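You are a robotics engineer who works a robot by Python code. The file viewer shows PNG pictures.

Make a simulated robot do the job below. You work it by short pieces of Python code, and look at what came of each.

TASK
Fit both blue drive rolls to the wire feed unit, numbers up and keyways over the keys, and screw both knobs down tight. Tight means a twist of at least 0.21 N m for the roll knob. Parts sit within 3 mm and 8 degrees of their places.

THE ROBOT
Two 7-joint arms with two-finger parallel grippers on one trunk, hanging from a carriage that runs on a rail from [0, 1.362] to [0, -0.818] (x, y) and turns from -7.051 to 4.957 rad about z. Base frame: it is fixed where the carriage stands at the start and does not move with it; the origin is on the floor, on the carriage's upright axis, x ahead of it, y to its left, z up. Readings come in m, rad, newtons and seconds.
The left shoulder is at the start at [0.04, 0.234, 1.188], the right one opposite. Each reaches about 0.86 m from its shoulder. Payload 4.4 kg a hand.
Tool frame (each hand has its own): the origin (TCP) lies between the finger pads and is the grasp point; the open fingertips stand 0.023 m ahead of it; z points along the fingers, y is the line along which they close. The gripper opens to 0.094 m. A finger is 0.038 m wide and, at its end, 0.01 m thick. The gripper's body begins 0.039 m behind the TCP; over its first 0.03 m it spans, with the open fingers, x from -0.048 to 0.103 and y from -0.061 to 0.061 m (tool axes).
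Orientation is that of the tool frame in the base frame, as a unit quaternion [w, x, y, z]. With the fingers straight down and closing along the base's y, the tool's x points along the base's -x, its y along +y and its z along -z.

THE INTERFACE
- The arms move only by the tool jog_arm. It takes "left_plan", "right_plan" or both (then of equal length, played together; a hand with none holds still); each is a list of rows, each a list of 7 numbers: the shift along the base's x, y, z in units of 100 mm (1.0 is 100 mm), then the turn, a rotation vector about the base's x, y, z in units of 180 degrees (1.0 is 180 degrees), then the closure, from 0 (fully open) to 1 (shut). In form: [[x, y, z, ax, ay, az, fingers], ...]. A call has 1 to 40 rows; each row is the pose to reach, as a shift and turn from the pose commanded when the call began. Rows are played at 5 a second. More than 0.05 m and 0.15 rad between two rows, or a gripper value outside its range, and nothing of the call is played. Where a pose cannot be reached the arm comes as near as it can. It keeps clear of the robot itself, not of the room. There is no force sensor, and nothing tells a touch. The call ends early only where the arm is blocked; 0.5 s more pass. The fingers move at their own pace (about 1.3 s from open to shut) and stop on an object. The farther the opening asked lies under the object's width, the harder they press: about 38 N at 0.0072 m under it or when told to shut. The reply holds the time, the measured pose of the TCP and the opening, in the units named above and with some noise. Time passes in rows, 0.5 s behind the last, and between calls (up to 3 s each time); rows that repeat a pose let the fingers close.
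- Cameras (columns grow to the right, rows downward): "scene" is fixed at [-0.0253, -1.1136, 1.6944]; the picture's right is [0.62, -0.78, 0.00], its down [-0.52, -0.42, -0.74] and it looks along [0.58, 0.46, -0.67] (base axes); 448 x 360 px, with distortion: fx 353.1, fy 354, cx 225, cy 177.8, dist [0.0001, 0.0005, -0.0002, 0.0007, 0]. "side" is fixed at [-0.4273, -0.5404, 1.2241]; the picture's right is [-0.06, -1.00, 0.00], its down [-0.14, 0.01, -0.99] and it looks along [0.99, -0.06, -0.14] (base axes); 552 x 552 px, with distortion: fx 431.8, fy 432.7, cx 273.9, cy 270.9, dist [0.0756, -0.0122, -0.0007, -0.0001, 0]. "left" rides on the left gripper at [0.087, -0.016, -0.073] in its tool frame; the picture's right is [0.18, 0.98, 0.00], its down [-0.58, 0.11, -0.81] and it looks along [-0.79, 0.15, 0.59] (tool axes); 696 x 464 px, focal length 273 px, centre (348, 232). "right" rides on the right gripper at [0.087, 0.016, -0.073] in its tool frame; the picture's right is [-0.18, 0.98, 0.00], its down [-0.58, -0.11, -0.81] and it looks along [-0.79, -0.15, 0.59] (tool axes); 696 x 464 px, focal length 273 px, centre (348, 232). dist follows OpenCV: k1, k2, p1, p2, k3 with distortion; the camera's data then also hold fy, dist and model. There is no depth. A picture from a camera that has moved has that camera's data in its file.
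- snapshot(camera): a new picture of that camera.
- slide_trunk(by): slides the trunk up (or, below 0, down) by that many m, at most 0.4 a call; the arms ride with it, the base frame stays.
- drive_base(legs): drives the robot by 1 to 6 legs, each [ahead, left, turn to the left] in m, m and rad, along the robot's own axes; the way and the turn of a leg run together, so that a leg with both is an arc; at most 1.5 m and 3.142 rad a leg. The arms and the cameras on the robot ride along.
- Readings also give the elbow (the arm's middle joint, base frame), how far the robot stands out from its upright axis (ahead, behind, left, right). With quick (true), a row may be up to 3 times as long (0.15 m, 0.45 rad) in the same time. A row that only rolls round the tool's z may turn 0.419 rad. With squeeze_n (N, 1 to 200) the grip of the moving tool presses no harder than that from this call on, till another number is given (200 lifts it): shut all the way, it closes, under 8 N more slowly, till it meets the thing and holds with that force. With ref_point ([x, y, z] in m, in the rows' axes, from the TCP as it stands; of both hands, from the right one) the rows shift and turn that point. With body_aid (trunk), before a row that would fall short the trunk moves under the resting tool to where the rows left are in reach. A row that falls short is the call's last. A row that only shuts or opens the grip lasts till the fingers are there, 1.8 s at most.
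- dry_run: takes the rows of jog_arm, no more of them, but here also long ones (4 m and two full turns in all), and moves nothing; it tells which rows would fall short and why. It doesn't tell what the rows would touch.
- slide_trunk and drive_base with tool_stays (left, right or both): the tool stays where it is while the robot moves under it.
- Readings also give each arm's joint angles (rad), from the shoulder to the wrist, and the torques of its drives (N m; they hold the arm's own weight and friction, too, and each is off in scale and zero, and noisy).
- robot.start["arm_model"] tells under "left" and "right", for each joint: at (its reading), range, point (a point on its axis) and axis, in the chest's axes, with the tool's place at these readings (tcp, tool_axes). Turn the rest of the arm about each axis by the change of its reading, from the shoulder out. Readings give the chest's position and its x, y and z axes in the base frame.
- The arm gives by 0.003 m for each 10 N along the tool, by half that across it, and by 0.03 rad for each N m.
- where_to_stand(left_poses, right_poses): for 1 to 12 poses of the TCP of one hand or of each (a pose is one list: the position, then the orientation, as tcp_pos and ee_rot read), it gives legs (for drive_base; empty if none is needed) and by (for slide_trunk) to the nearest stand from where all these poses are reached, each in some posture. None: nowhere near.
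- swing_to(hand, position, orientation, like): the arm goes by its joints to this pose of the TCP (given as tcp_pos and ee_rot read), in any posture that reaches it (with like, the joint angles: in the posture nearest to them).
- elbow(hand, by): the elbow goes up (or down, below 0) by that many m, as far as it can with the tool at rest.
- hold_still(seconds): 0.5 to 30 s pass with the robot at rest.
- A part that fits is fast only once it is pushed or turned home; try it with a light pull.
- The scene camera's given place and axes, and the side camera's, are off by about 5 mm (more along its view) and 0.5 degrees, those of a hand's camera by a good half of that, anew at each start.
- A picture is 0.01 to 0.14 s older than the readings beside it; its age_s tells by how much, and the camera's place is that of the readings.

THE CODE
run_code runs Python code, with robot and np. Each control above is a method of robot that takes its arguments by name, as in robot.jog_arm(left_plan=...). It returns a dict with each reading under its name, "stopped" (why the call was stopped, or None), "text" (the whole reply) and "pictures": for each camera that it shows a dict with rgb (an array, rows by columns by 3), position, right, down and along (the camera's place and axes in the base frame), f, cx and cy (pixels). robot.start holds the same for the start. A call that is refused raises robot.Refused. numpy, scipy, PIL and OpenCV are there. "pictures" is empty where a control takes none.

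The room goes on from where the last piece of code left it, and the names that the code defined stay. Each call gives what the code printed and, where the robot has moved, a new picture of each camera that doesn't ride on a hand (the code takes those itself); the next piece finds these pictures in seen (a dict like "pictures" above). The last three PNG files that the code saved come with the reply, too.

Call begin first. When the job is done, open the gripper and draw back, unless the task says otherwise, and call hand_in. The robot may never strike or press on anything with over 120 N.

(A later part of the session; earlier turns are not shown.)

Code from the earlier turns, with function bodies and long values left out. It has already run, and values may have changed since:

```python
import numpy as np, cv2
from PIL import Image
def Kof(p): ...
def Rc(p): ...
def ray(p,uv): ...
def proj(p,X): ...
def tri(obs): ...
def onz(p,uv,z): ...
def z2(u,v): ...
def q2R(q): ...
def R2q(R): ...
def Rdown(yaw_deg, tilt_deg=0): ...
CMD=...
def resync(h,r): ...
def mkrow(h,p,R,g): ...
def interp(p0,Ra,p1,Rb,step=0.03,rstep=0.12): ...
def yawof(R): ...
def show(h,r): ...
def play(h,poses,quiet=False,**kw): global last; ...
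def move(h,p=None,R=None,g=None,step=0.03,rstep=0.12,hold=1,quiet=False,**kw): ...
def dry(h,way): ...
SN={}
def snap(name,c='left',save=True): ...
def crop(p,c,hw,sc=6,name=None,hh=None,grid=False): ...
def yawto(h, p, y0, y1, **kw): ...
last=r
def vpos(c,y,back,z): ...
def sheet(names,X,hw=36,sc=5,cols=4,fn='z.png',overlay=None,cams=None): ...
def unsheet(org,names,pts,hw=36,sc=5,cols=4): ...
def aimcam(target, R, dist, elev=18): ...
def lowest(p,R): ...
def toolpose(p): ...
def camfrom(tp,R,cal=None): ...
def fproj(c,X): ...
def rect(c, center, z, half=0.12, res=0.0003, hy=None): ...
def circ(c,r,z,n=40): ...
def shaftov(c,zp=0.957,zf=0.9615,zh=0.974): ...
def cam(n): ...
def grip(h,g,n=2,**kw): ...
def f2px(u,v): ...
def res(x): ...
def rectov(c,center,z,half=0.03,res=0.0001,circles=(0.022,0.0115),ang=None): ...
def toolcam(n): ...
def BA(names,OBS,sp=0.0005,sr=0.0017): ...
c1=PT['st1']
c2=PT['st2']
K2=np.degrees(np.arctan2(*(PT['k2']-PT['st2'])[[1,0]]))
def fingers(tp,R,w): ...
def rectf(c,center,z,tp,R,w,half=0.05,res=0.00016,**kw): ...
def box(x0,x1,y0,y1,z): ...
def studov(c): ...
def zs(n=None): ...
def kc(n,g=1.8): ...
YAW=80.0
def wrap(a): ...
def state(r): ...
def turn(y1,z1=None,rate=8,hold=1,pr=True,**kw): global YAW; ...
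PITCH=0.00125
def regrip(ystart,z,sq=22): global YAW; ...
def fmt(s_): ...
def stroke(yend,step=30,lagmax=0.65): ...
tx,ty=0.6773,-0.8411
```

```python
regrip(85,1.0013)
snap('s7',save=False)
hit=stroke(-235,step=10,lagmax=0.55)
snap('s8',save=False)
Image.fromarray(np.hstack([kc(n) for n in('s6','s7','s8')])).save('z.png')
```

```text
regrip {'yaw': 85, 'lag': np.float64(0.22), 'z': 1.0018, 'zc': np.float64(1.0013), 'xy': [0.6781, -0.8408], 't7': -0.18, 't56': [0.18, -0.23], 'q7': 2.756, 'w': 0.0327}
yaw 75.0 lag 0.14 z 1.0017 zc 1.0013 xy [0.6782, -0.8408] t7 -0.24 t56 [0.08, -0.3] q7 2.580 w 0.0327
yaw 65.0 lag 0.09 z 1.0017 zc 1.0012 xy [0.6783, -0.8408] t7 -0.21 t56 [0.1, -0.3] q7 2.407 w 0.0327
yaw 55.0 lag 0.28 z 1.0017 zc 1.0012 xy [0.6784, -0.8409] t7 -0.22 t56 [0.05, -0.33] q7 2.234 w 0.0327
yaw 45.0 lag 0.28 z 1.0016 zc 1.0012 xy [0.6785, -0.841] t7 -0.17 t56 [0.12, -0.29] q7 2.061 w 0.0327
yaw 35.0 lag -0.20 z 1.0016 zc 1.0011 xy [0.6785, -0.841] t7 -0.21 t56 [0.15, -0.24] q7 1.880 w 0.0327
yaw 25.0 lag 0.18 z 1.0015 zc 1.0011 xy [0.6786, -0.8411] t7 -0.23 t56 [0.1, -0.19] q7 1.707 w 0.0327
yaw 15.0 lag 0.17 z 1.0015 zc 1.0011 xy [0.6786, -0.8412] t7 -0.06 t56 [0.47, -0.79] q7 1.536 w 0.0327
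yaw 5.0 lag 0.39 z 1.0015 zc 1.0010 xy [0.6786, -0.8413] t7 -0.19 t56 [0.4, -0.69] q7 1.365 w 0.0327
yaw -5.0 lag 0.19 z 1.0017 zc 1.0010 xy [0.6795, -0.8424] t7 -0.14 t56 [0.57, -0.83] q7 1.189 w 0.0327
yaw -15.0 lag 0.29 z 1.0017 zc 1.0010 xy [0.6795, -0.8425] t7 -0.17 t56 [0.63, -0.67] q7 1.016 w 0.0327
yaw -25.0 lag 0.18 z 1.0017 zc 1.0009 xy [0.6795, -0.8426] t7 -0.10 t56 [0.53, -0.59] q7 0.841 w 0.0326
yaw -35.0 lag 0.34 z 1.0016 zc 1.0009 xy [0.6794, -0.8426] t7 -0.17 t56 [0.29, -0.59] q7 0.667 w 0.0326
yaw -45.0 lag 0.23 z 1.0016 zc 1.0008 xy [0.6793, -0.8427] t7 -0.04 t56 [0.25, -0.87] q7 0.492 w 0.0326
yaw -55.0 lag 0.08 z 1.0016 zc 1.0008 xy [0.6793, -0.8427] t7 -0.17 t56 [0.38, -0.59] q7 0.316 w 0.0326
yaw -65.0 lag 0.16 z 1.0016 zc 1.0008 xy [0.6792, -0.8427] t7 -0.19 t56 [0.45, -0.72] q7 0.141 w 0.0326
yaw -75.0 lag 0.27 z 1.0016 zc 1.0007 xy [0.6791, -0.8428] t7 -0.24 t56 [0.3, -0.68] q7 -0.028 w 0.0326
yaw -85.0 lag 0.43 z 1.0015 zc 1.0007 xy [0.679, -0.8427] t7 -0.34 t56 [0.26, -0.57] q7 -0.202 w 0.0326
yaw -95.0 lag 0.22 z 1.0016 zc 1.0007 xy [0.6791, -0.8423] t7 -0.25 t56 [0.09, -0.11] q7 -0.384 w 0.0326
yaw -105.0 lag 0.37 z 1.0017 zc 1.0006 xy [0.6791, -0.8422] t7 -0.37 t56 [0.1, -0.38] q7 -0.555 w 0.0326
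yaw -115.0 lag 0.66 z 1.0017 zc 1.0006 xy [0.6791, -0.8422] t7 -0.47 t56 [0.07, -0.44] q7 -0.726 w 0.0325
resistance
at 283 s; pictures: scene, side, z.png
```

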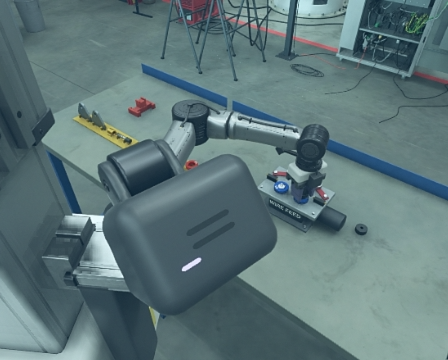

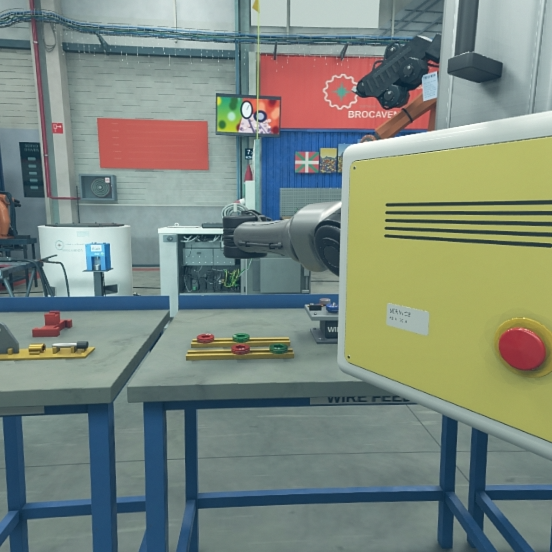

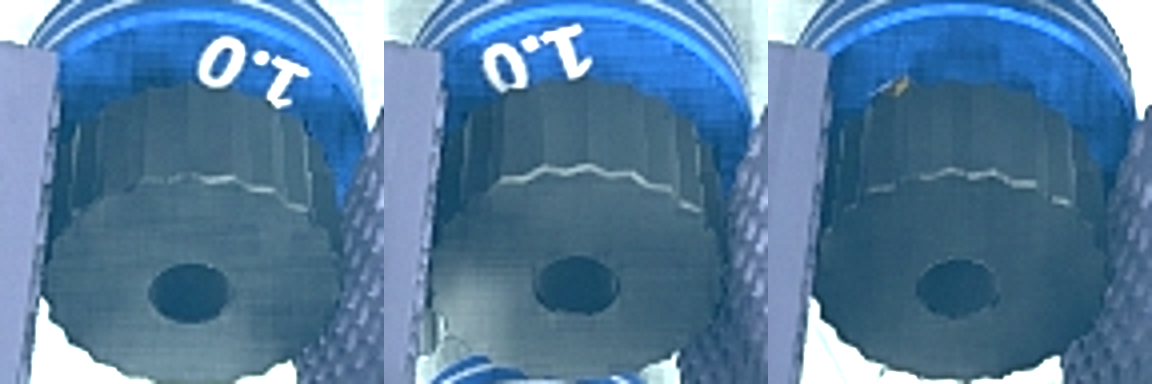

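```python
def tq(n=5):
    global last
    v=[];lg=[]
    for i in range(n):
        r=robot.hold_still(seconds=0.5);last=r;v.append(r['left_joint torques'][6]);lg.append(wrap(yawof(q2R(r['left_ee_rot']))-YAW))
    return np.mean(v),np.std(v)/np.sqrt(n-1),np.mean(lg)
print(tq())
names=['s8']
for i in range(3):
    s_=turn(YAW-4,pr=False,squeeze_n=30);t=tq();print(fmt(s_),np.round(t,3))
    snap('s9_%d'%i,save=False);names.append('s9_%d'%i)
    if t[0]<-0.16-0.42: break
Image.fromarray(np.hstack([kc(n) for n in names])).save('z.png')
```

```text
(np.float64(-0.2899999999999999), np.float64(0.05458937625582472), np.float64(0.44719453792208697))
yaw -119.0 lag 0.85 z 1.0017 zc 1.0006 xy [0.6791, -0.8423] t7 -0.59 t56 [0.4, -0.39] q7 -0.792 w 0.0319 [-0.33   0.033  0.542]
yaw -123.0 lag 1.05 z 1.0017 zc 1.0006 xy [0.6791, -0.8423] t7 -0.63 t56 [0.29, -0.57] q7 -0.860 w 0.0319 [-0.342  0.055  0.559]
yaw -127.0 lag 0.64 z 1.0017 zc 1.0006 xy [0.6791, -0.8423] t7 -0.63 t56 [0.12, -0.27] q7 -0.935 w 0.0319 [-0.338  0.077  0.345]
at 295 s; pictures: scene, side, z.png
```

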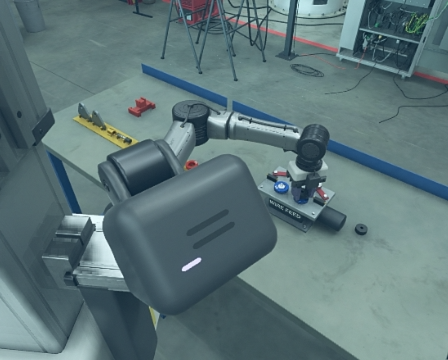

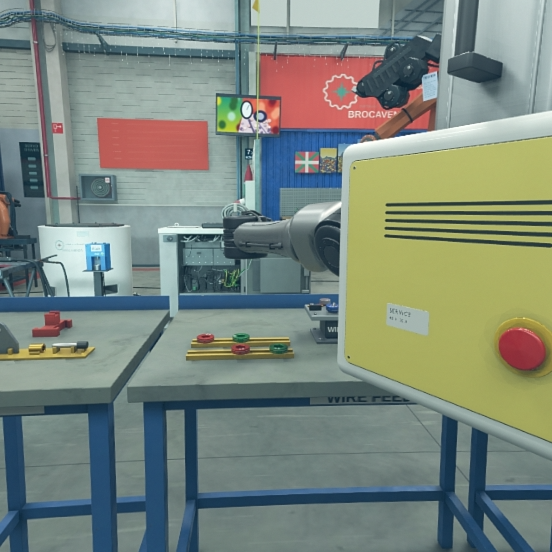

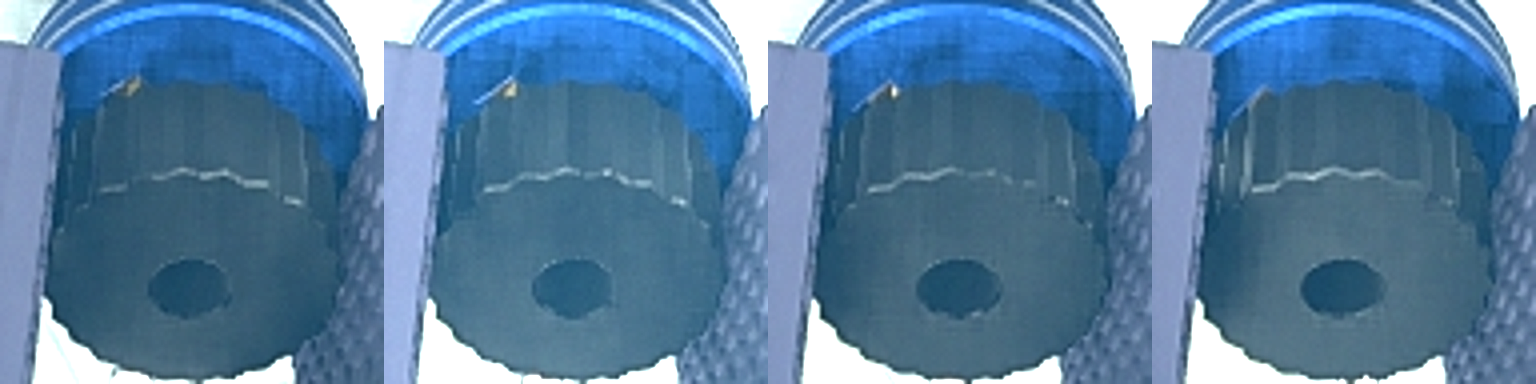

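```python
def unwrapimg(n,zt=-0.0100,r0=0.0135,r1=0.0185,ctr=(0,0)):
    c=toolcam(n);a=np.radians(np.arange(110,250,0.125));rr=np.linspace(r0,r1,60)
    A,RR=np.meshgrid(a,rr)
    uv=fproj(c,np.c_[(ctr[0]+RR*np.cos(A)).ravel(),(ctr[1]+RR*np.sin(A)).ravel(),np.full(A.size,zt)]).reshape(*A.shape,2).astype(np.float32)
    im=cv2.remap(c['rgb'],uv[...,0],uv[...,1],cv2.INTER_CUBIC).astype(float).mean(2)
    im=(im-im.mean())/im.std()*40+128
    return np.clip(im,0,255).astype(np.uint8)
for i in range(2):
    s_=turn(YAW-5,pr=False,rate=2.5);print(fmt(s_))
    snap('s10_%d'%i,save=False);names.append('s10_%d'%i)
    if s_['t7']<-0.85: break
Image.fromarray(np.vstack([unwrapimg(n) for n in ['s7']+names])).save('z.png')
```

```text
yaw -132.0 lag 1.03 z 1.0017 zc 1.0006 xy [0.6791, -0.8423] t7 -0.63 t56 [0.32, -0.32] q7 -1.018 w 0.0319
yaw -137.0 lag 0.94 z 1.0017 zc 1.0006 xy [0.6791, -0.8423] t7 -0.59 t56 [0.19, -0.42] q7 -1.107 w 0.0320
at 297 s; pictures: scene, side, z.png
```

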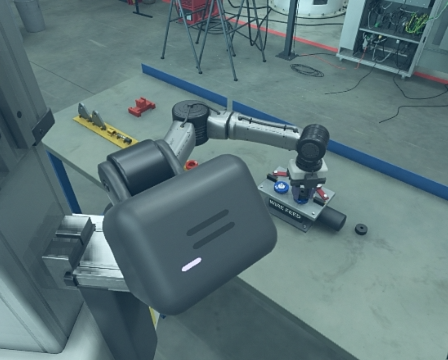

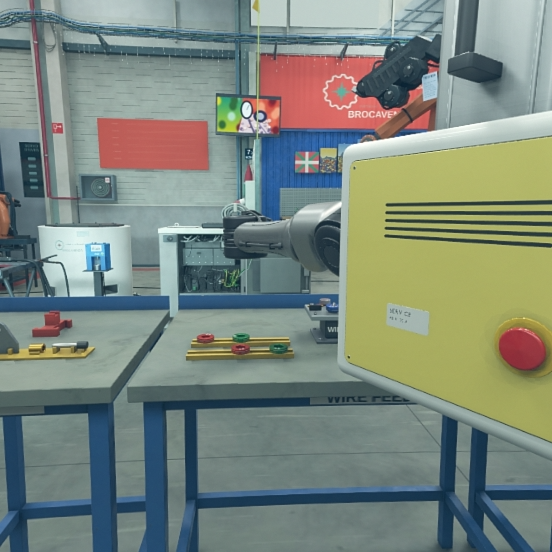

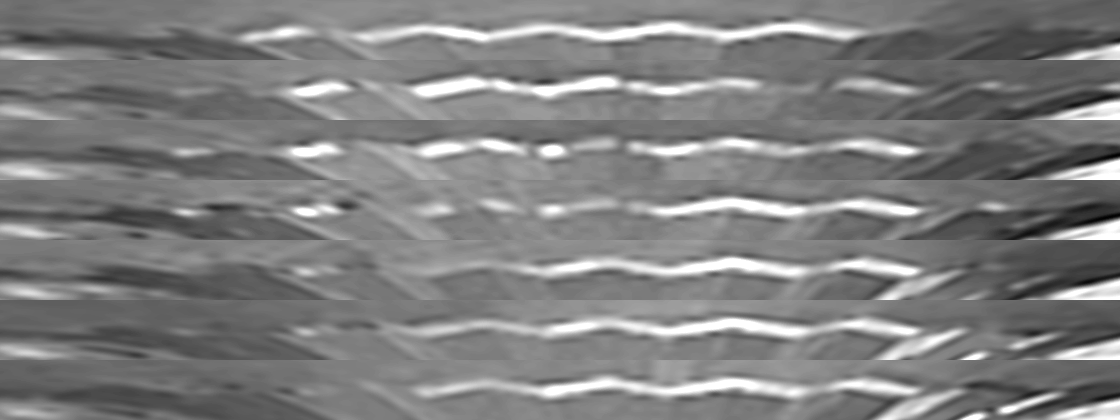

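```python
ims=[np.clip(rectov(cam(n),c2,0.9727,half=0.03,res=0.00015,circles=(0.022,),ang=K2).astype(float)*1.5,0,255).astype(np.uint8) for n in names]
Image.fromarray(np.vstack([np.hstack(ims[:3]),np.hstack(ims[3:6])])).save('z.png');print(names)
```

```text
['s8', 's9_0', 's9_1', 's9_2', 's10_0', 's10_1']
at 297 s; pictures: z.png
```

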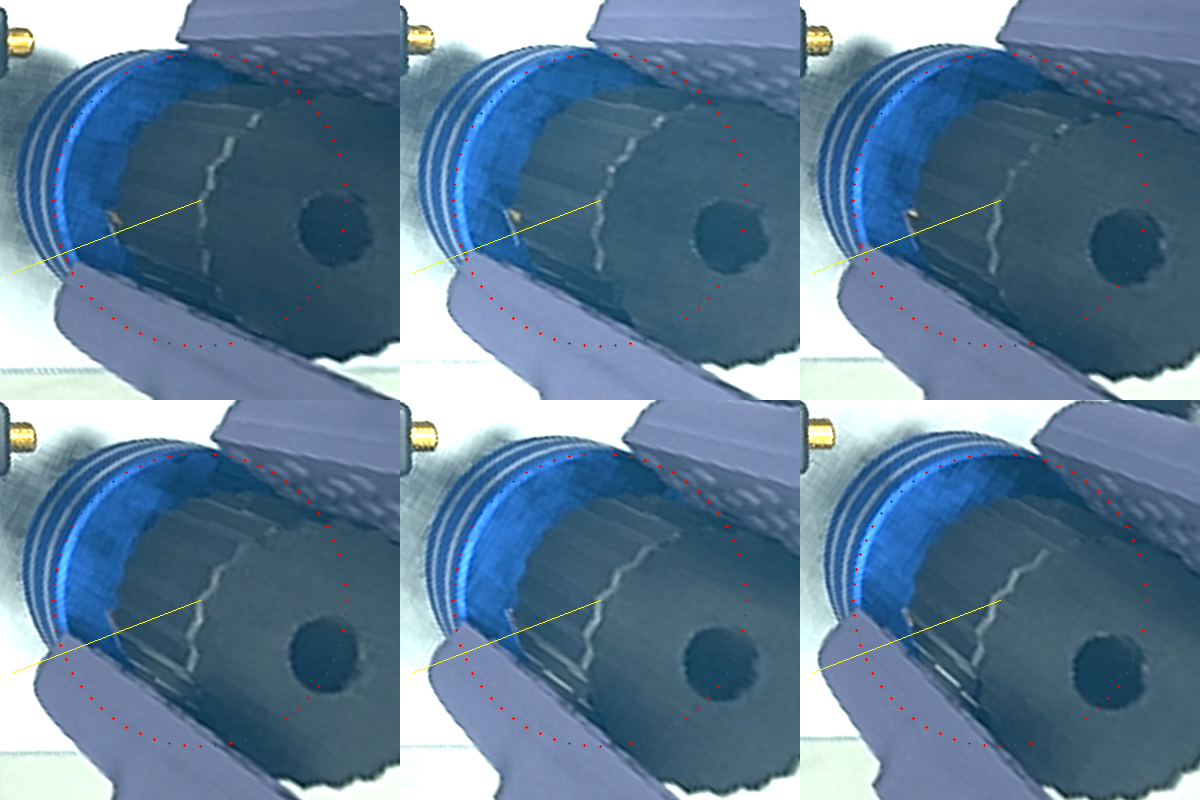

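```python
grip('left',0.48,n=2)
move('left',[tx,ty,1.05],step=0.012,hold=2)
snap('t0')
print(last['chest position'],last['left_elbow'])
KN2=np.array([0.750,-1.012,0.8988])
print(onz(cam('s0'),(595,127),0.8988))
for y,t,dist,el in [(-90,0,0.19,20),(-180,0,0.19,20),(0,0,0.19,20),(90,0,0.19,20)]:
    R=Rdown(y,t);p=aimcam(KN2,R,dist,el);print(y,t,p)
    dry('left',[([0.72,-0.95,1.06],Rdown(-90)),([0.74,-1.0,1.04],Rdown((y-90)/2)),(p,R),([KN2[0],KN2[1],0.909],R)])
```

```text
left t 298.4 p [ 0.678  -0.8409  1.0013] err_mm [0.7 0.2 0.7] rerr_deg [0.06 0.15 0.28] yaw -136.7 w 0.049 
   q [0.457, 1.518, -0.466, 1.829, 1.525, -1.578, -1.114] tq [14.12, 19.55, 8.12, 0.89, 0.12, -0.17, -0.11] stop None
left t 300.2 p [ 0.6783 -0.841   1.0514] err_mm [1.  0.1 1.4] rerr_deg [0.06 0.15 0.28] yaw -136.7 w 0.049 
   q [0.536, 1.508, -0.41, 1.826, 1.552, -1.709, -1.114] tq [15.01, 18.98, 9.14, -0.05, 0.1, -0.34, -0.15] stop None
[-0.0004, -0.8057, 1.1856] [0.5534, -0.5434, 1.1693]
[ 0.7468 -1.0162  0.8988]
-90 0 [ 0.7465 -0.9952  0.9838]
every row is in reach
-180 0 [ 0.7668 -1.0085  0.9838]
every row is in reach
0 0 [ 0.7332 -1.0155  0.9838]
every row is in reach
90 0 [ 0.7535 -1.0288  0.9838]
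left hand would fall short: row 3, 4 (row 3: joint 7 at its end (1 is at the shoulder); short by 0.008 m and 0.541 rad; another posture of the arm reaches the last pose; with body_aid the robot looks for a place from which the rows are in reach)
at 300 s; pictures: scene, side, t0.png
```

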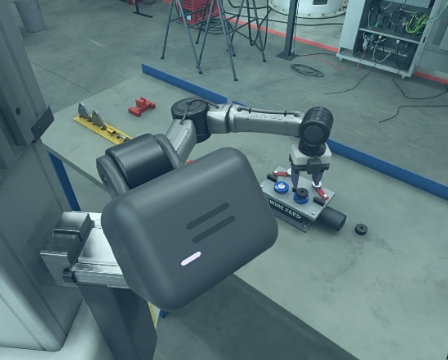

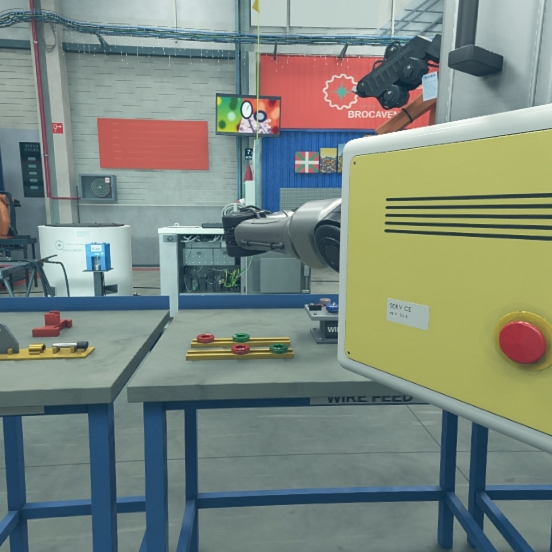

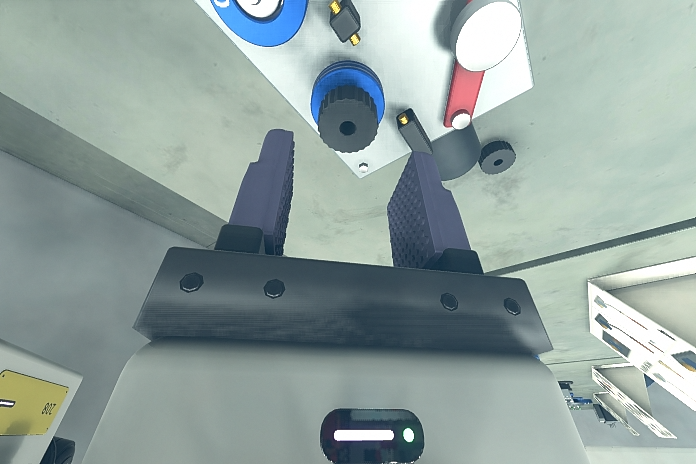

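```python
KN2=np.array([0.747,-1.016,0.8988])
yawto('left',[0.72,-0.95,1.07],-137,-90)
move('left',g=0.0,p=[0.745,-1.0,1.04]);print(last['left_elbow'])
N2=[];y0=-90
for y in [-45,0,60]:
    R=Rdown(y);p=aimcam(KN2,R,0.21,22);print(p,lowest(p,R))
    yawto('left',p,y0,y);y0=y;print(last['left_elbow'])
    n='L%d'%y;snap(n,save=(y!=-45));N2.append(n)
ok2=sheet(N2,KN2,hw=45,sc=5,cols=3,fn='s1.png',cams=cam,overlay=[(circ(KN2,0.0165,KN2[2]),(255,0,0))])
```

```text
left t 302.0 p [ 0.7192 -0.9498  1.0726] err_mm [-0.8  0.2  2.6] rerr_deg [-0.08  0.08  0.16] yaw -89.8 w 0.049 
   q [1.1, 1.133, -0.757, 1.489, 1.333, -1.925, -0.346] tq [21.83, 9.1, 7.7, 2.56, 0.08, -0.25, -0.18] stop None
left t 303.4 p [ 0.7457 -1.0012  1.0415] err_mm [ 0.7 -1.2  1.5] rerr_deg [-0.    0.16  0.16] yaw -89.8 w 0.0935 
   q [1.218, 1.002, -0.913, 1.262, 1.278, -1.847, -0.422] tq [23.64, 6.41, 6.85, 2.56, 0.16, -0.26, -0.3] stop None
[0.5909, -0.7247, 1.124]
[ 0.7286 -1.0038  1.0043] 0.9813453714835777
left t 305.1 p [ 0.7276 -1.0041  1.0047] err_mm [-1.  -0.3  0.4] rerr_deg [0.   0.   0.18] yaw -44.8 w 0.0935 
   q [1.093, 0.997, -0.84, 1.337, 1.241, -1.812, 0.414] tq [25.14, 7.66, 7.34, 1.54, 0.12, -0.24, -0.24] stop None
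[0.5853, -0.7176, 1.0989]
[ 0.7254 -1.0204  1.0043] 0.9813453714835777
left t 306.8 p [ 0.7255 -1.0213  1.0059] err_mm [ 0.1 -0.9  1.6] rerr_deg [-0.11  0.    0.46] yaw 0.5 w 0.0935 
   q [1.077, 0.937, -0.784, 1.304, 1.183, -1.843, 1.196] tq [24.46, 8.0, 7.32, 3.23, 0.21, -0.4, -0.21] stop None
[0.5809, -0.7373, 1.0933]
[ 0.74   -1.037   1.0043] 0.9813453714835777
left t 308.9 p [ 0.7403 -1.0365  1.0063] err_mm [0.3 0.5 2. ] rerr_deg [ 0.06 -0.1   0.1 ] yaw 60.1 w 0.0935 
   q [1.075, 0.846, -0.691, 1.187, 1.063, -1.874, 2.154] tq [27.04, 6.78, 6.31, 3.36, 0.26, -0.3, -0.17] stop None
[0.5737, -0.7684, 1.0846]
at 309 s; pictures: scene, side, L0.png, L60.png, s1.png
```

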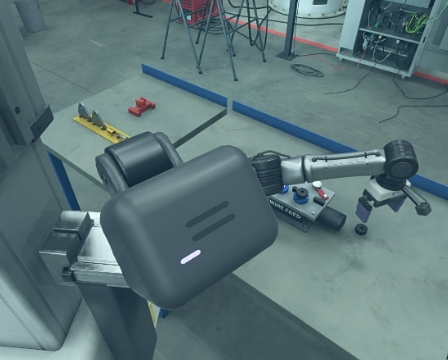

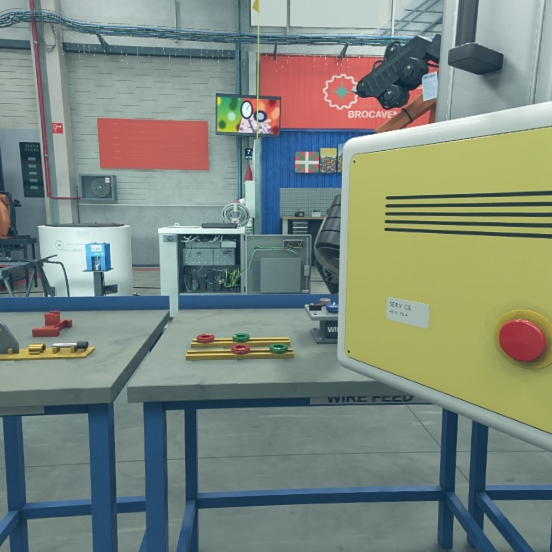

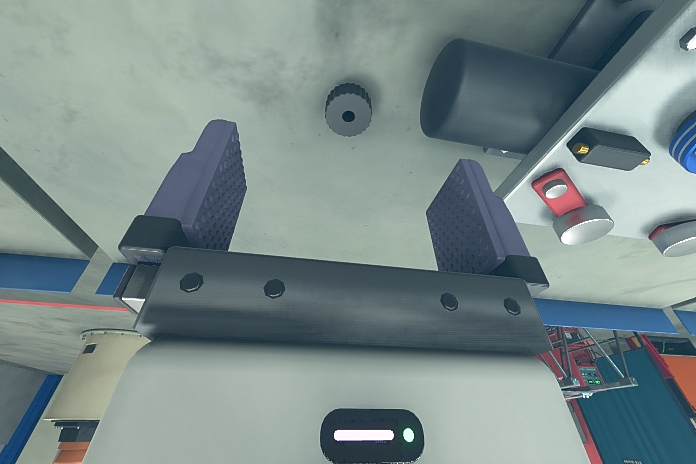

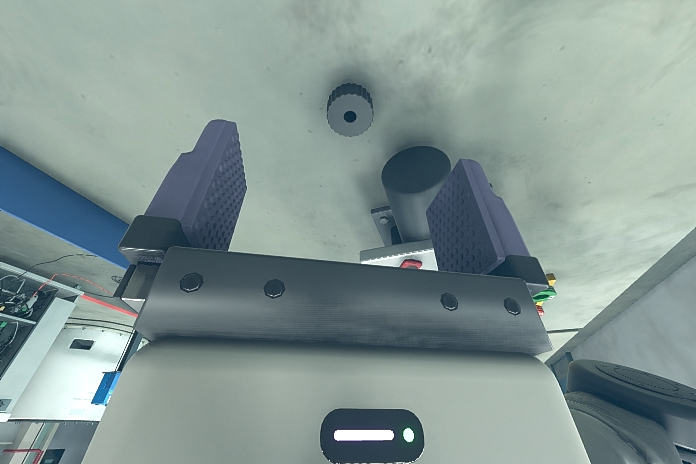

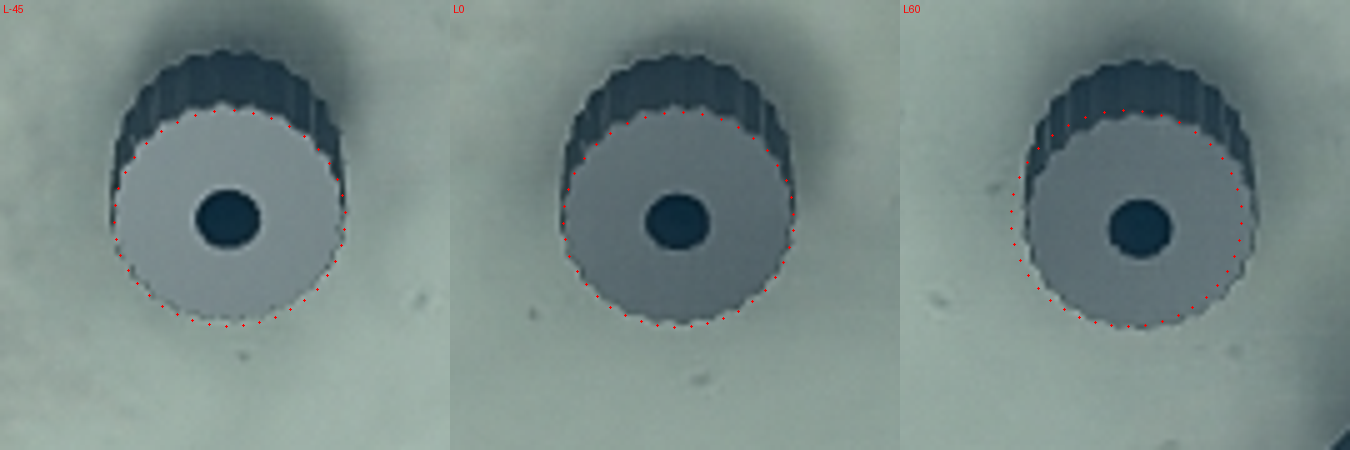

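```python
ob_=unsheet(ok2,N2,[(228,219),(677,221),(1140,228)],45,5,3)
X,e=tri([(cam(n),uv) for n,uv in ob_.items()]);print(X,e)
print([onz(cam(n),uv,0.8988) for n,uv in ob_.items()])
r=robot.elbow(hand='left',by=0.15);last=r;show('left',r);print(r['left_elbow'])
def ycirc(x,y,z,r_):
    a=np.linspace(0,2*np.pi,30);return np.c_[x+r_*np.cos(a),np.full(30,y),z+r_*np.sin(a)]
sheet(['L-45','L0','L60'],[0.725,-0.965,0.915],hw=75,sc=3,cols=3,fn='s1.png',cams=cam,overlay=[(ycirc(0.724,-0.967,0.915,0.027),(255,0,0))])
```

```text
[ 0.7454 -1.0158  0.8997] [array([-0.7,  0.2]), array([ 1. , -0.1]), array([-0.5, -0.2])]
[array([ 0.746 , -1.0156,  0.8988]), array([ 0.7461, -1.0164,  0.8988]), array([ 0.7453, -1.0151,  0.8988])]
left t 311.4 p [ 0.7391 -1.0379  1.0064] err_mm [-0.9 -0.9  2.1] rerr_deg [ 0.    0.   -0.16] yaw 59.8 w 0.0935 
   q [1.848, 0.929, -2.126, 1.185, 1.854, -1.332, 2.213] tq [25.33, -3.47, 8.04, -2.47, 0.14, -0.26, -0.16] stop None
[0.5867, -0.7567, 1.2397]
at 311 s; pictures: scene, side, s1.png
```

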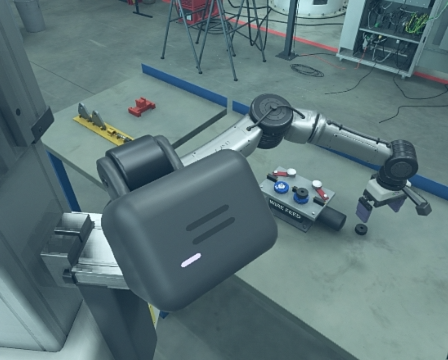

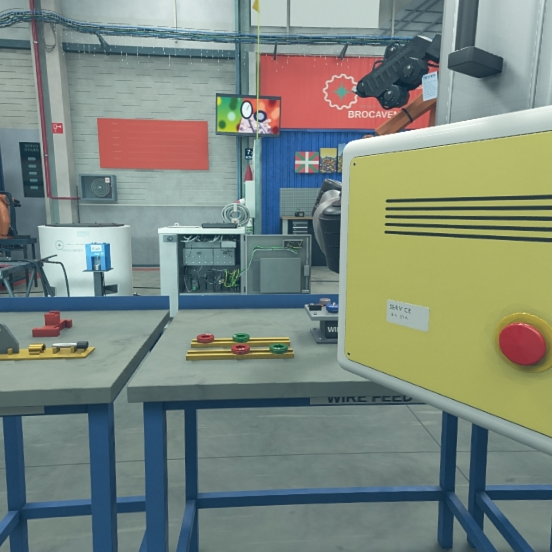

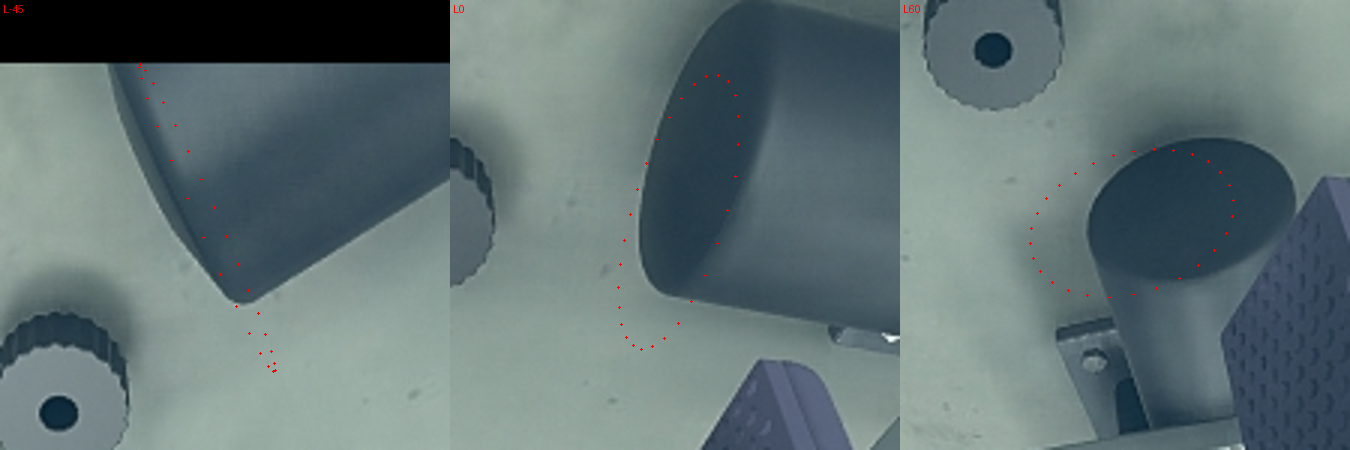

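```python
KN2=np.array([0.7458,-1.0157,0.8988])
yawto('left',[KN2[0],KN2[1],0.985],60,88)
errs=[]
for z in[0.96,0.94]:
    move('left',[KN2[0],KN2[1],z],g=0.42,step=0.012,hold=3);n='w%d'%round(z*100);snap(n,save=False)
    errs.append(toolpose(SN[n])[0]-CMD['left']['p']);print(errs[-1]*1e3,last['left_elbow'])
e=np.mean(errs,0)
move('left',np.array([KN2[0],KN2[1],0.909])-e,step=0.007,hold=2);snap('w1');print(toolpose(SN['w1'])[0],last['left_elbow'])
Image.fromarray(np.hstack([rectov(cam('w94'),KN2,KN2[2],half=0.025,circles=(0.0165,0.0045)),rectov(toolcam('w1'),(0,0),-0.0102,half=0.025,circles=(0.0165,0.0045))])).save('z.png')
```

```text
left t 312.7 p [ 0.7466 -1.0159  0.9874] err_mm [ 0.8 -0.2  2.4] rerr_deg [-0.08  0.08  0.38] yaw 88.4 w 0.0935 
   q [1.831, 0.972, -2.154, 1.211, 1.847, -1.286, 2.69] tq [25.4, -4.57, 7.38, -2.4, 0.05, -0.32, -0.23] stop None
left t 314.2 p [ 0.7475 -1.0157  0.9621] err_mm [1.7 0.  2.1] rerr_deg [0.16 0.16 0.38] yaw 88.4 w 0.0544 
   q [1.778, 0.963, -2.147, 1.197, 1.841, -1.244, 2.686] tq [25.12, -4.35, 6.69, -2.21, 0.12, -0.25, -0.18] stop None
[ 1.4371 -0.4951  1.6731] [0.5904, -0.7444, 1.2204]
left t 315.2 p [ 0.7454 -1.0153  0.9431] err_mm [-0.4  0.4  3.1] rerr_deg [0.16 0.16 0.38] yaw 88.4 w 0.0544 
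   q [1.737, 0.958, -2.142, 1.185, 1.836, -1.213, 2.683] tq [26.13, -1.95, 6.67, -1.95, 0.19, -0.23, -0.12] stop None
[0.0385 0.2661 2.6165] [0.5922, -0.7511, 1.2113]
left t 316.8 p [ 0.7462 -1.0157  0.9086] err_mm [ 1.1 -0.1  1.7] rerr_deg [0.16 0.16 0.38] yaw 88.4 w 0.0544 
   q [1.665, 0.937, -2.149, 1.152, 1.845, -1.143, 2.67] tq [25.81, -0.94, 7.62, -2.09, 0.13, -0.28, -0.06] stop None
[ 0.7462 -1.0155  0.9079] [0.5925, -0.7552, 1.1948]
at 317 s; pictures: scene, side, w1.png, z.png
```

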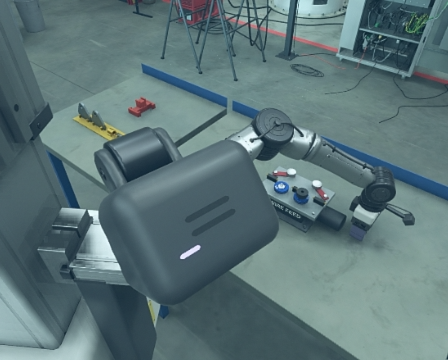

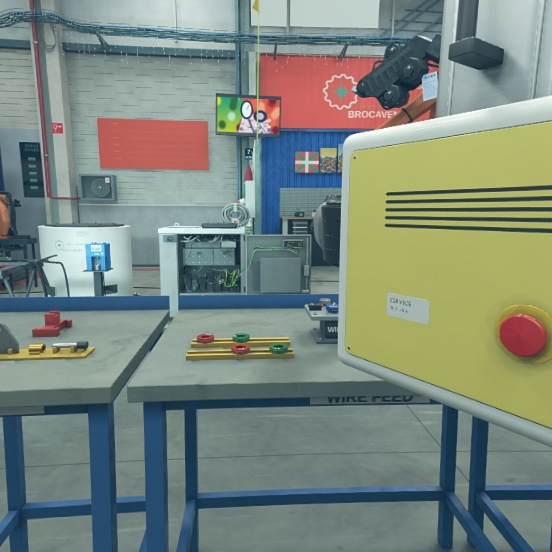

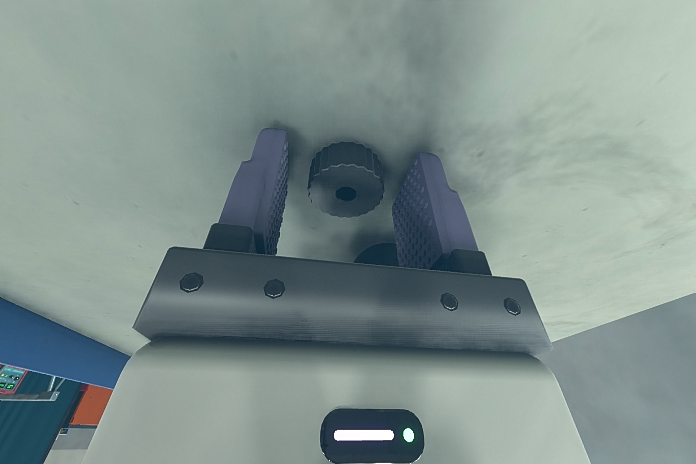

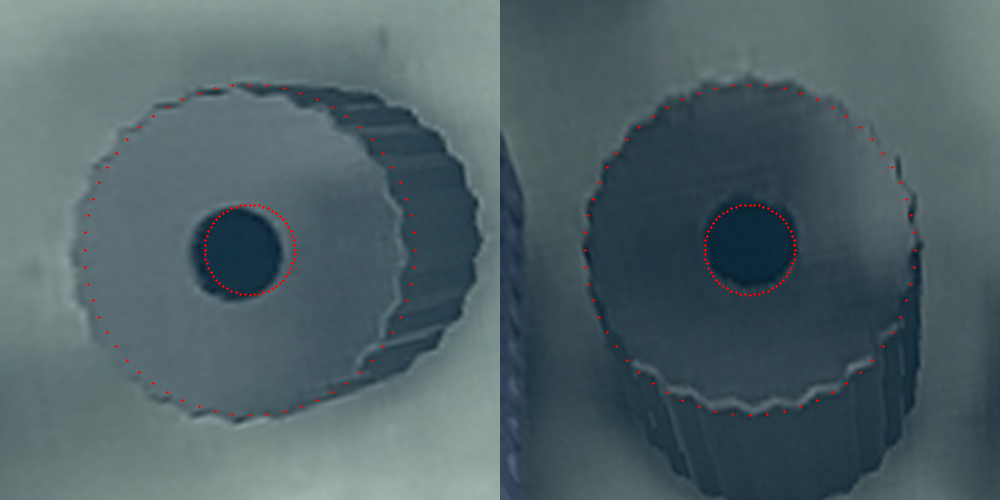

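```python
grip('left',1.0,n=3,squeeze_n=30)
snap('w2',save=False);print(toolpose(SN['w2'])[0])
p=CMD['left']['p']
move('left',[p[0],p[1],0.935],step=0.008,quiet=True)
move('left',[p[0],p[1],1.07],quiet=True)
move('left',[c1[0],c1[1],1.07],Rdown(85));print(last['left_elbow'])
YAW=85.0
errs=[]
for z,n in[(1.045,'x0'),(1.022,'x1')]:
    move('left',[c1[0],c1[1],z],step=0.008,hold=2);snap(n,save=(n=='x1'))
    errs.append(toolpose(SN[n])[0]-CMD['left']['p']);print(errs[-1]*1e3)
Image.fromarray(np.hstack([rectov(toolcam(n),(0,0),-0.0097,half=0.025,circles=(0.0165,0.0045)) for n in('w2','x1')])).save('z.png')
sheet(['x0','x1'],[c1[0],c1[1],0.98],hw=55,sc=6,cols=2,fn='s1.png',overlay=studov(c1),cams=cam)
```

```text
left t 318.3 p [ 0.7462 -1.0157  0.9087] err_mm [ 1.1 -0.1  1.8] rerr_deg [0.16 0.16 0.38] yaw 88.4 w 0.032 
   q [1.665, 0.937, -2.149, 1.152, 1.845, -1.143, 2.67] tq [25.63, -1.54, 6.75, -1.88, 0.09, -0.4, -0.08] stop None
[ 0.7462 -1.0155  0.908 ]
left t 323.5 p [ 0.6755 -0.773   1.0728] err_mm [-2.   0.6  2.8] rerr_deg [ 0.16 -0.01  0.22] yaw 85.2 w 0.032 
   q [2.164, 1.712, -1.95, 1.878, 1.553, -1.796, 2.656] tq [11.0, -11.83, 7.49, 0.21, 0.15, -0.03, -0.15] stop None
[0.5244, -0.4922, 1.1602]
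left t 324.7 p [ 0.6789 -0.7759  1.0473] err_mm [ 1.4 -2.3  2.3] rerr_deg [ 0.16 -0.01  0.38] yaw 85.4 w 0.032 
   q [2.122, 1.721, -1.981, 1.881, 1.534, -1.724, 2.653] tq [10.95, -12.02, 8.22, -0.32, 0.13, -0.42, -0.19] stop None
[ 1.3301 -1.2566  2.1084]
left t 325.8 p [ 0.6769 -0.7742  1.023 ] err_mm [-0.6 -0.6  1. ] rerr_deg [ 0.16 -0.01  0.38] yaw 85.4 w 0.032 
   q [2.082, 1.728, -2.011, 1.885, 1.515, -1.66, 2.651] tq [11.75, -10.91, 8.89, 0.94, 0.13, -0.41, -0.04] stop None
[-0.1351 -0.251   0.8778]
at 326 s; pictures: scene, side, x1.png, z.png, s1.png
```

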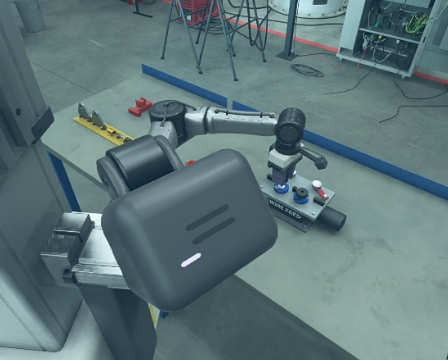

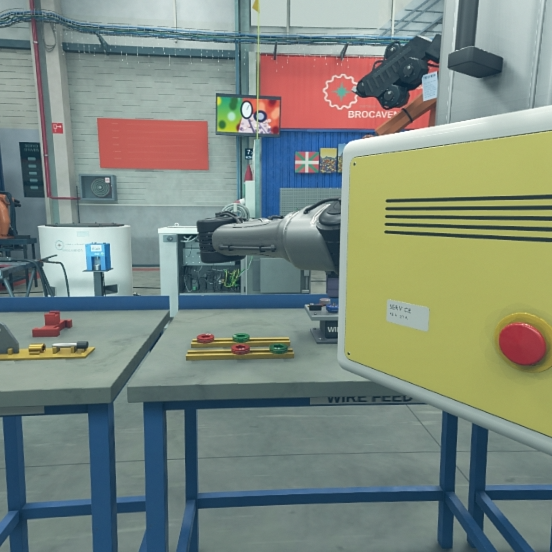

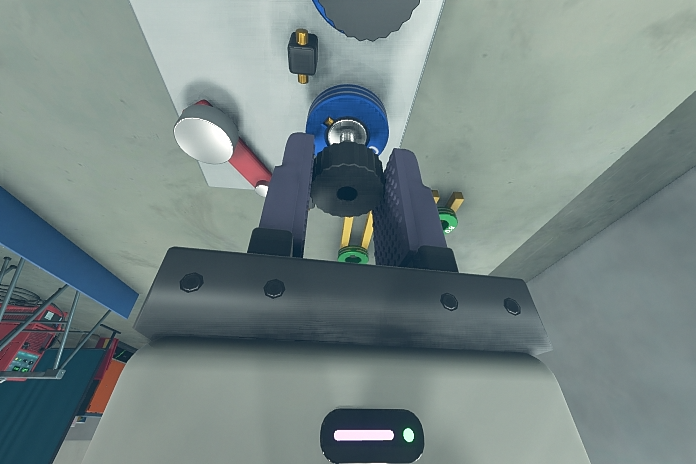

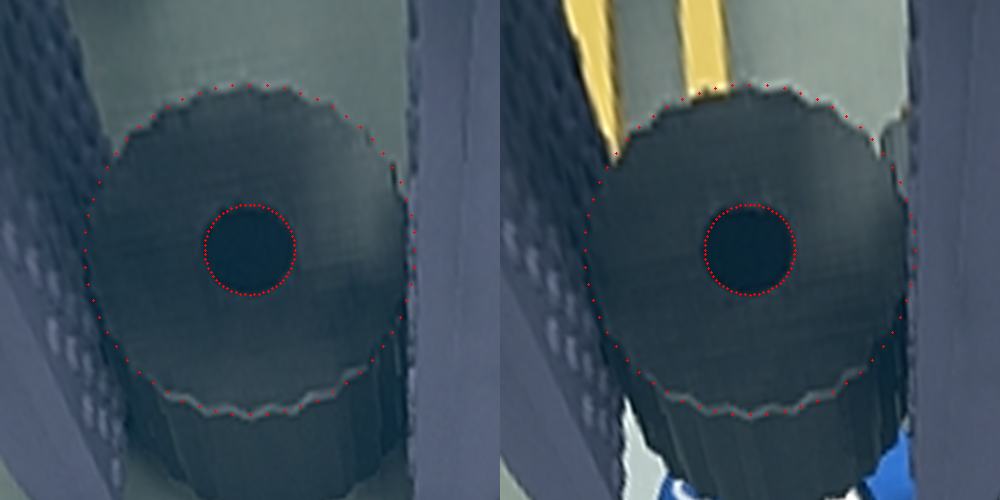

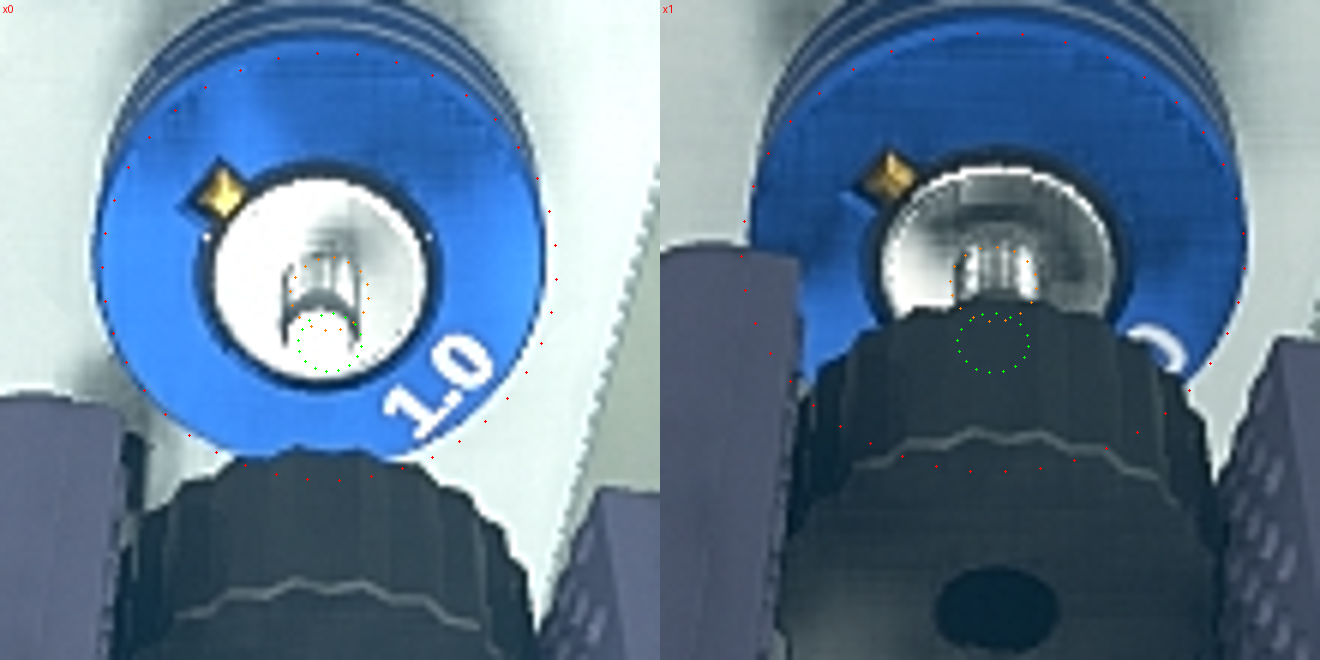

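```python
tx,ty=0.6773,-0.7733
for z in [1.012,1.009,1.007,1.005,1.003,1.0015]:
    move('left',[tx,ty,z],step=0.003,hold=2)
    n='y%d'%round(z*1e4);tp=zs(n);print('   ->',tp,round((tp[2]-z)*1e3,1))
    if tp[2]-z>0.0032: break
Image.fromarray(np.hstack([kc(m) for m in('x1','y10090',n,'r10040')])).save('z.png')
```

```text
left t 327.1 p [ 0.6772 -0.7737  1.0125] err_mm [-0.1 -0.4  0.5] rerr_deg [ 0.16 -0.01  0.38] yaw 85.4 w 0.032 
   q [2.065, 1.728, -2.025, 1.885, 1.508, -1.63, 2.649] tq [11.85, -9.77, 9.24, 0.2, 0.19, -0.21, -0.18] stop None
   -> [ 0.6773 -0.7734  1.0131] 1.1
left t 328.0 p [ 0.6767 -0.7732  1.0108] err_mm [-0.6  0.1  1.8] rerr_deg [ 0.16 -0.01  0.38] yaw 85.4 w 0.032 
   q [2.061, 1.728, -2.028, 1.885, 1.506, -1.621, 2.649] tq [10.99, -10.17, 9.1, 0.91, 0.07, -0.33, -0.16] stop None
   -> [ 0.6771 -0.7733  1.0111] 2.1
left t 328.7 p [ 0.6769 -0.7735  1.0089] err_mm [-0.4 -0.2  1.9] rerr_deg [ 0.16 -0.01  0.38] yaw 85.4 w 0.032 
   q [2.058, 1.728, -2.032, 1.885, 1.504, -1.616, 2.649] tq [10.83, -10.76, 8.56, 0.69, 0.18, -0.24, -0.25] stop None
   -> [ 0.6775 -0.7742  1.0086] 1.6
left t 329.4 p [ 0.6785 -0.7745  1.0057] err_mm [ 1.2 -1.2  0.7] rerr_deg [ 0.16 -0.01  0.38] yaw 85.4 w 0.032 
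   q [2.054, 1.728, -2.033, 1.883, 1.503, -1.609, 2.649] tq [10.74, -9.37, 9.06, 0.76, 0.17, -0.3, -0.15] stop None
   -> [ 0.6778 -0.7739  1.0064] 1.4
left t 330.1 p [ 0.6785 -0.7745  1.0057] err_mm [ 1.2 -1.2  2.7] rerr_deg [ 0.16 -0.01  0.38] yaw 85.4 w 0.032 
   q [2.053, 1.728, -2.033, 1.883, 1.504, -1.609, 2.649] tq [10.25, -9.87, 7.49, 0.79, 0.05, -0.08, -0.07] stop None
   -> [ 0.6778 -0.7739  1.0064] 3.4
at 330 s; pictures: scene, side, z.png
```

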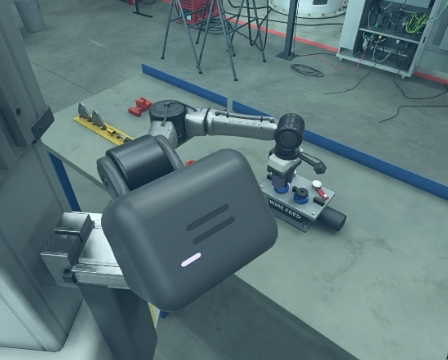

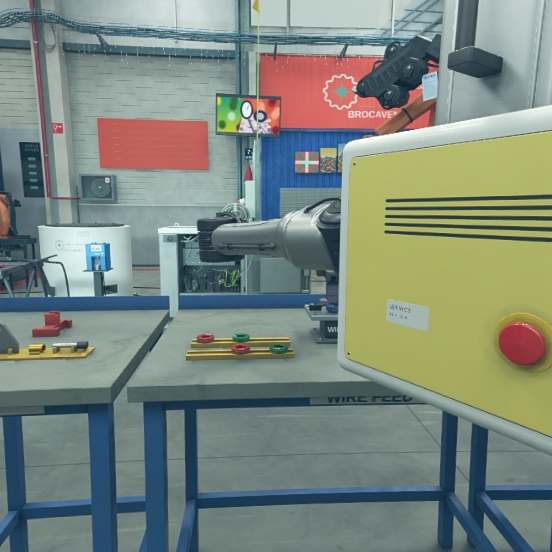

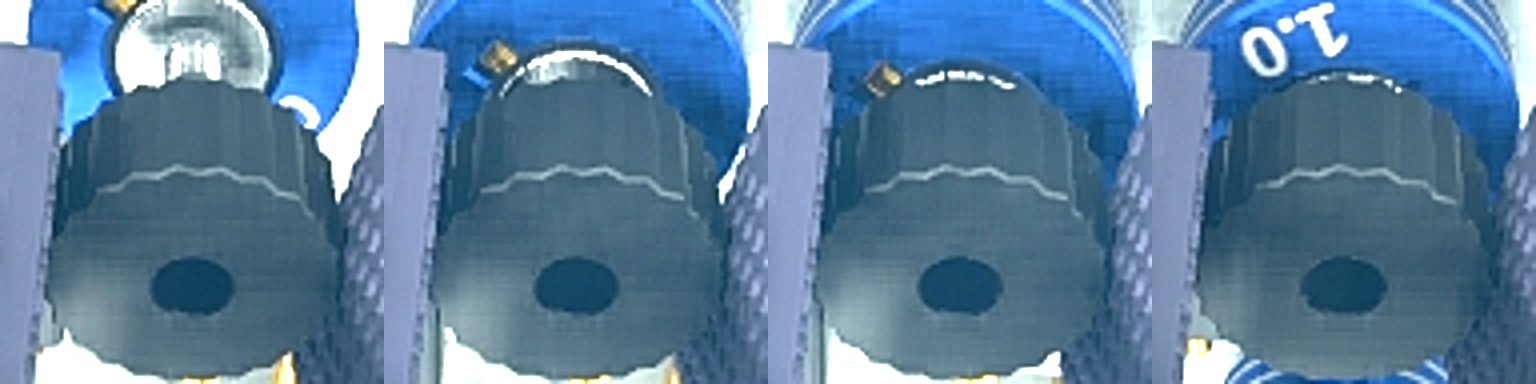

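```python
move('left',[tx,ty,1.003],hold=0,quiet=True,squeeze_n=22)
hit=stroke(-230,step=45,lagmax=0.9)
print(last['left_elbow'])
for z in [1.004,1.0065,1.0038]:
    move('left',[tx,ty,z],step=0.002,hold=2)
snap('z0')
```

```text
yaw 40.0 lag 0.24 z 1.0056 zc 1.0028 xy [0.6787, -0.7746] t7 -0.12 t56 [-0.02, -0.02] q7 1.864 w 0.0320
yaw -5.0 lag 0.19 z 1.0054 zc 1.0027 xy [0.6788, -0.7748] t7 -0.12 t56 [0.09, -0.09] q7 1.079 w 0.0320
yaw -50.0 lag 0.10 z 1.0060 zc 1.0025 xy [0.6784, -0.7745] t7 -0.20 t56 [0.2, -0.39] q7 0.291 w 0.0320
yaw -95.0 lag 0.22 z 1.0058 zc 1.0024 xy [0.6782, -0.7745] t7 -0.20 t56 [-0.15, -0.32] q7 -0.492 w 0.0320
yaw -140.0 lag 0.35 z 1.0056 zc 1.0022 xy [0.6779, -0.7744] t7 -0.22 t56 [0.06, 0.1] q7 -1.276 w 0.0320
yaw -185.0 lag 0.07 z 1.0052 zc 1.0021 xy [0.6782, -0.7728] t7 -0.25 t56 [0.02, 0.11] q7 -2.063 w 0.0320
yaw -230.0 lag 0.20 z 1.0050 zc 1.0019 xy [0.6783, -0.7726] t7 -0.21 t56 [0.1, 0.07] q7 -2.847 w 0.0320
[0.5166, -0.4902, 1.1663]
left t 342.5 p [ 0.6783 -0.7726  1.005 ] err_mm [1.  0.7 1. ] rerr_deg [0.2  0.16 0.2 ] yaw 130.2 w 0.032 
   q [1.662, 1.71, -1.655, 1.883, 1.562, -1.585, -2.848] tq [10.87, -1.53, 8.45, -0.08, 0.12, -0.22, -0.14] stop None
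left t 343.4 p [ 0.6783 -0.7726  1.0051] err_mm [ 1.   0.7 -1.4] rerr_deg [0.2  0.16 0.2 ] yaw 130.2 w 0.032 
   q [1.662, 1.71, -1.655, 1.881, 1.56, -1.585, -2.848] tq [13.27, -2.25, 10.33, 0.46, 0.27, -0.37, -0.12] stop None
left t 344.3 p [ 0.6783 -0.7726  1.005 ] err_mm [1.  0.7 1.2] rerr_deg [0.2  0.16 0.2 ] yaw 130.2 w 0.032 
   q [1.66, 1.71, -1.655, 1.883, 1.562, -1.583, -2.848] tq [11.4, -1.46, 9.4, -0.05, 0.18, -0.22, -0.23] stop None
at 344 s; pictures: scene, side, z0.png
```

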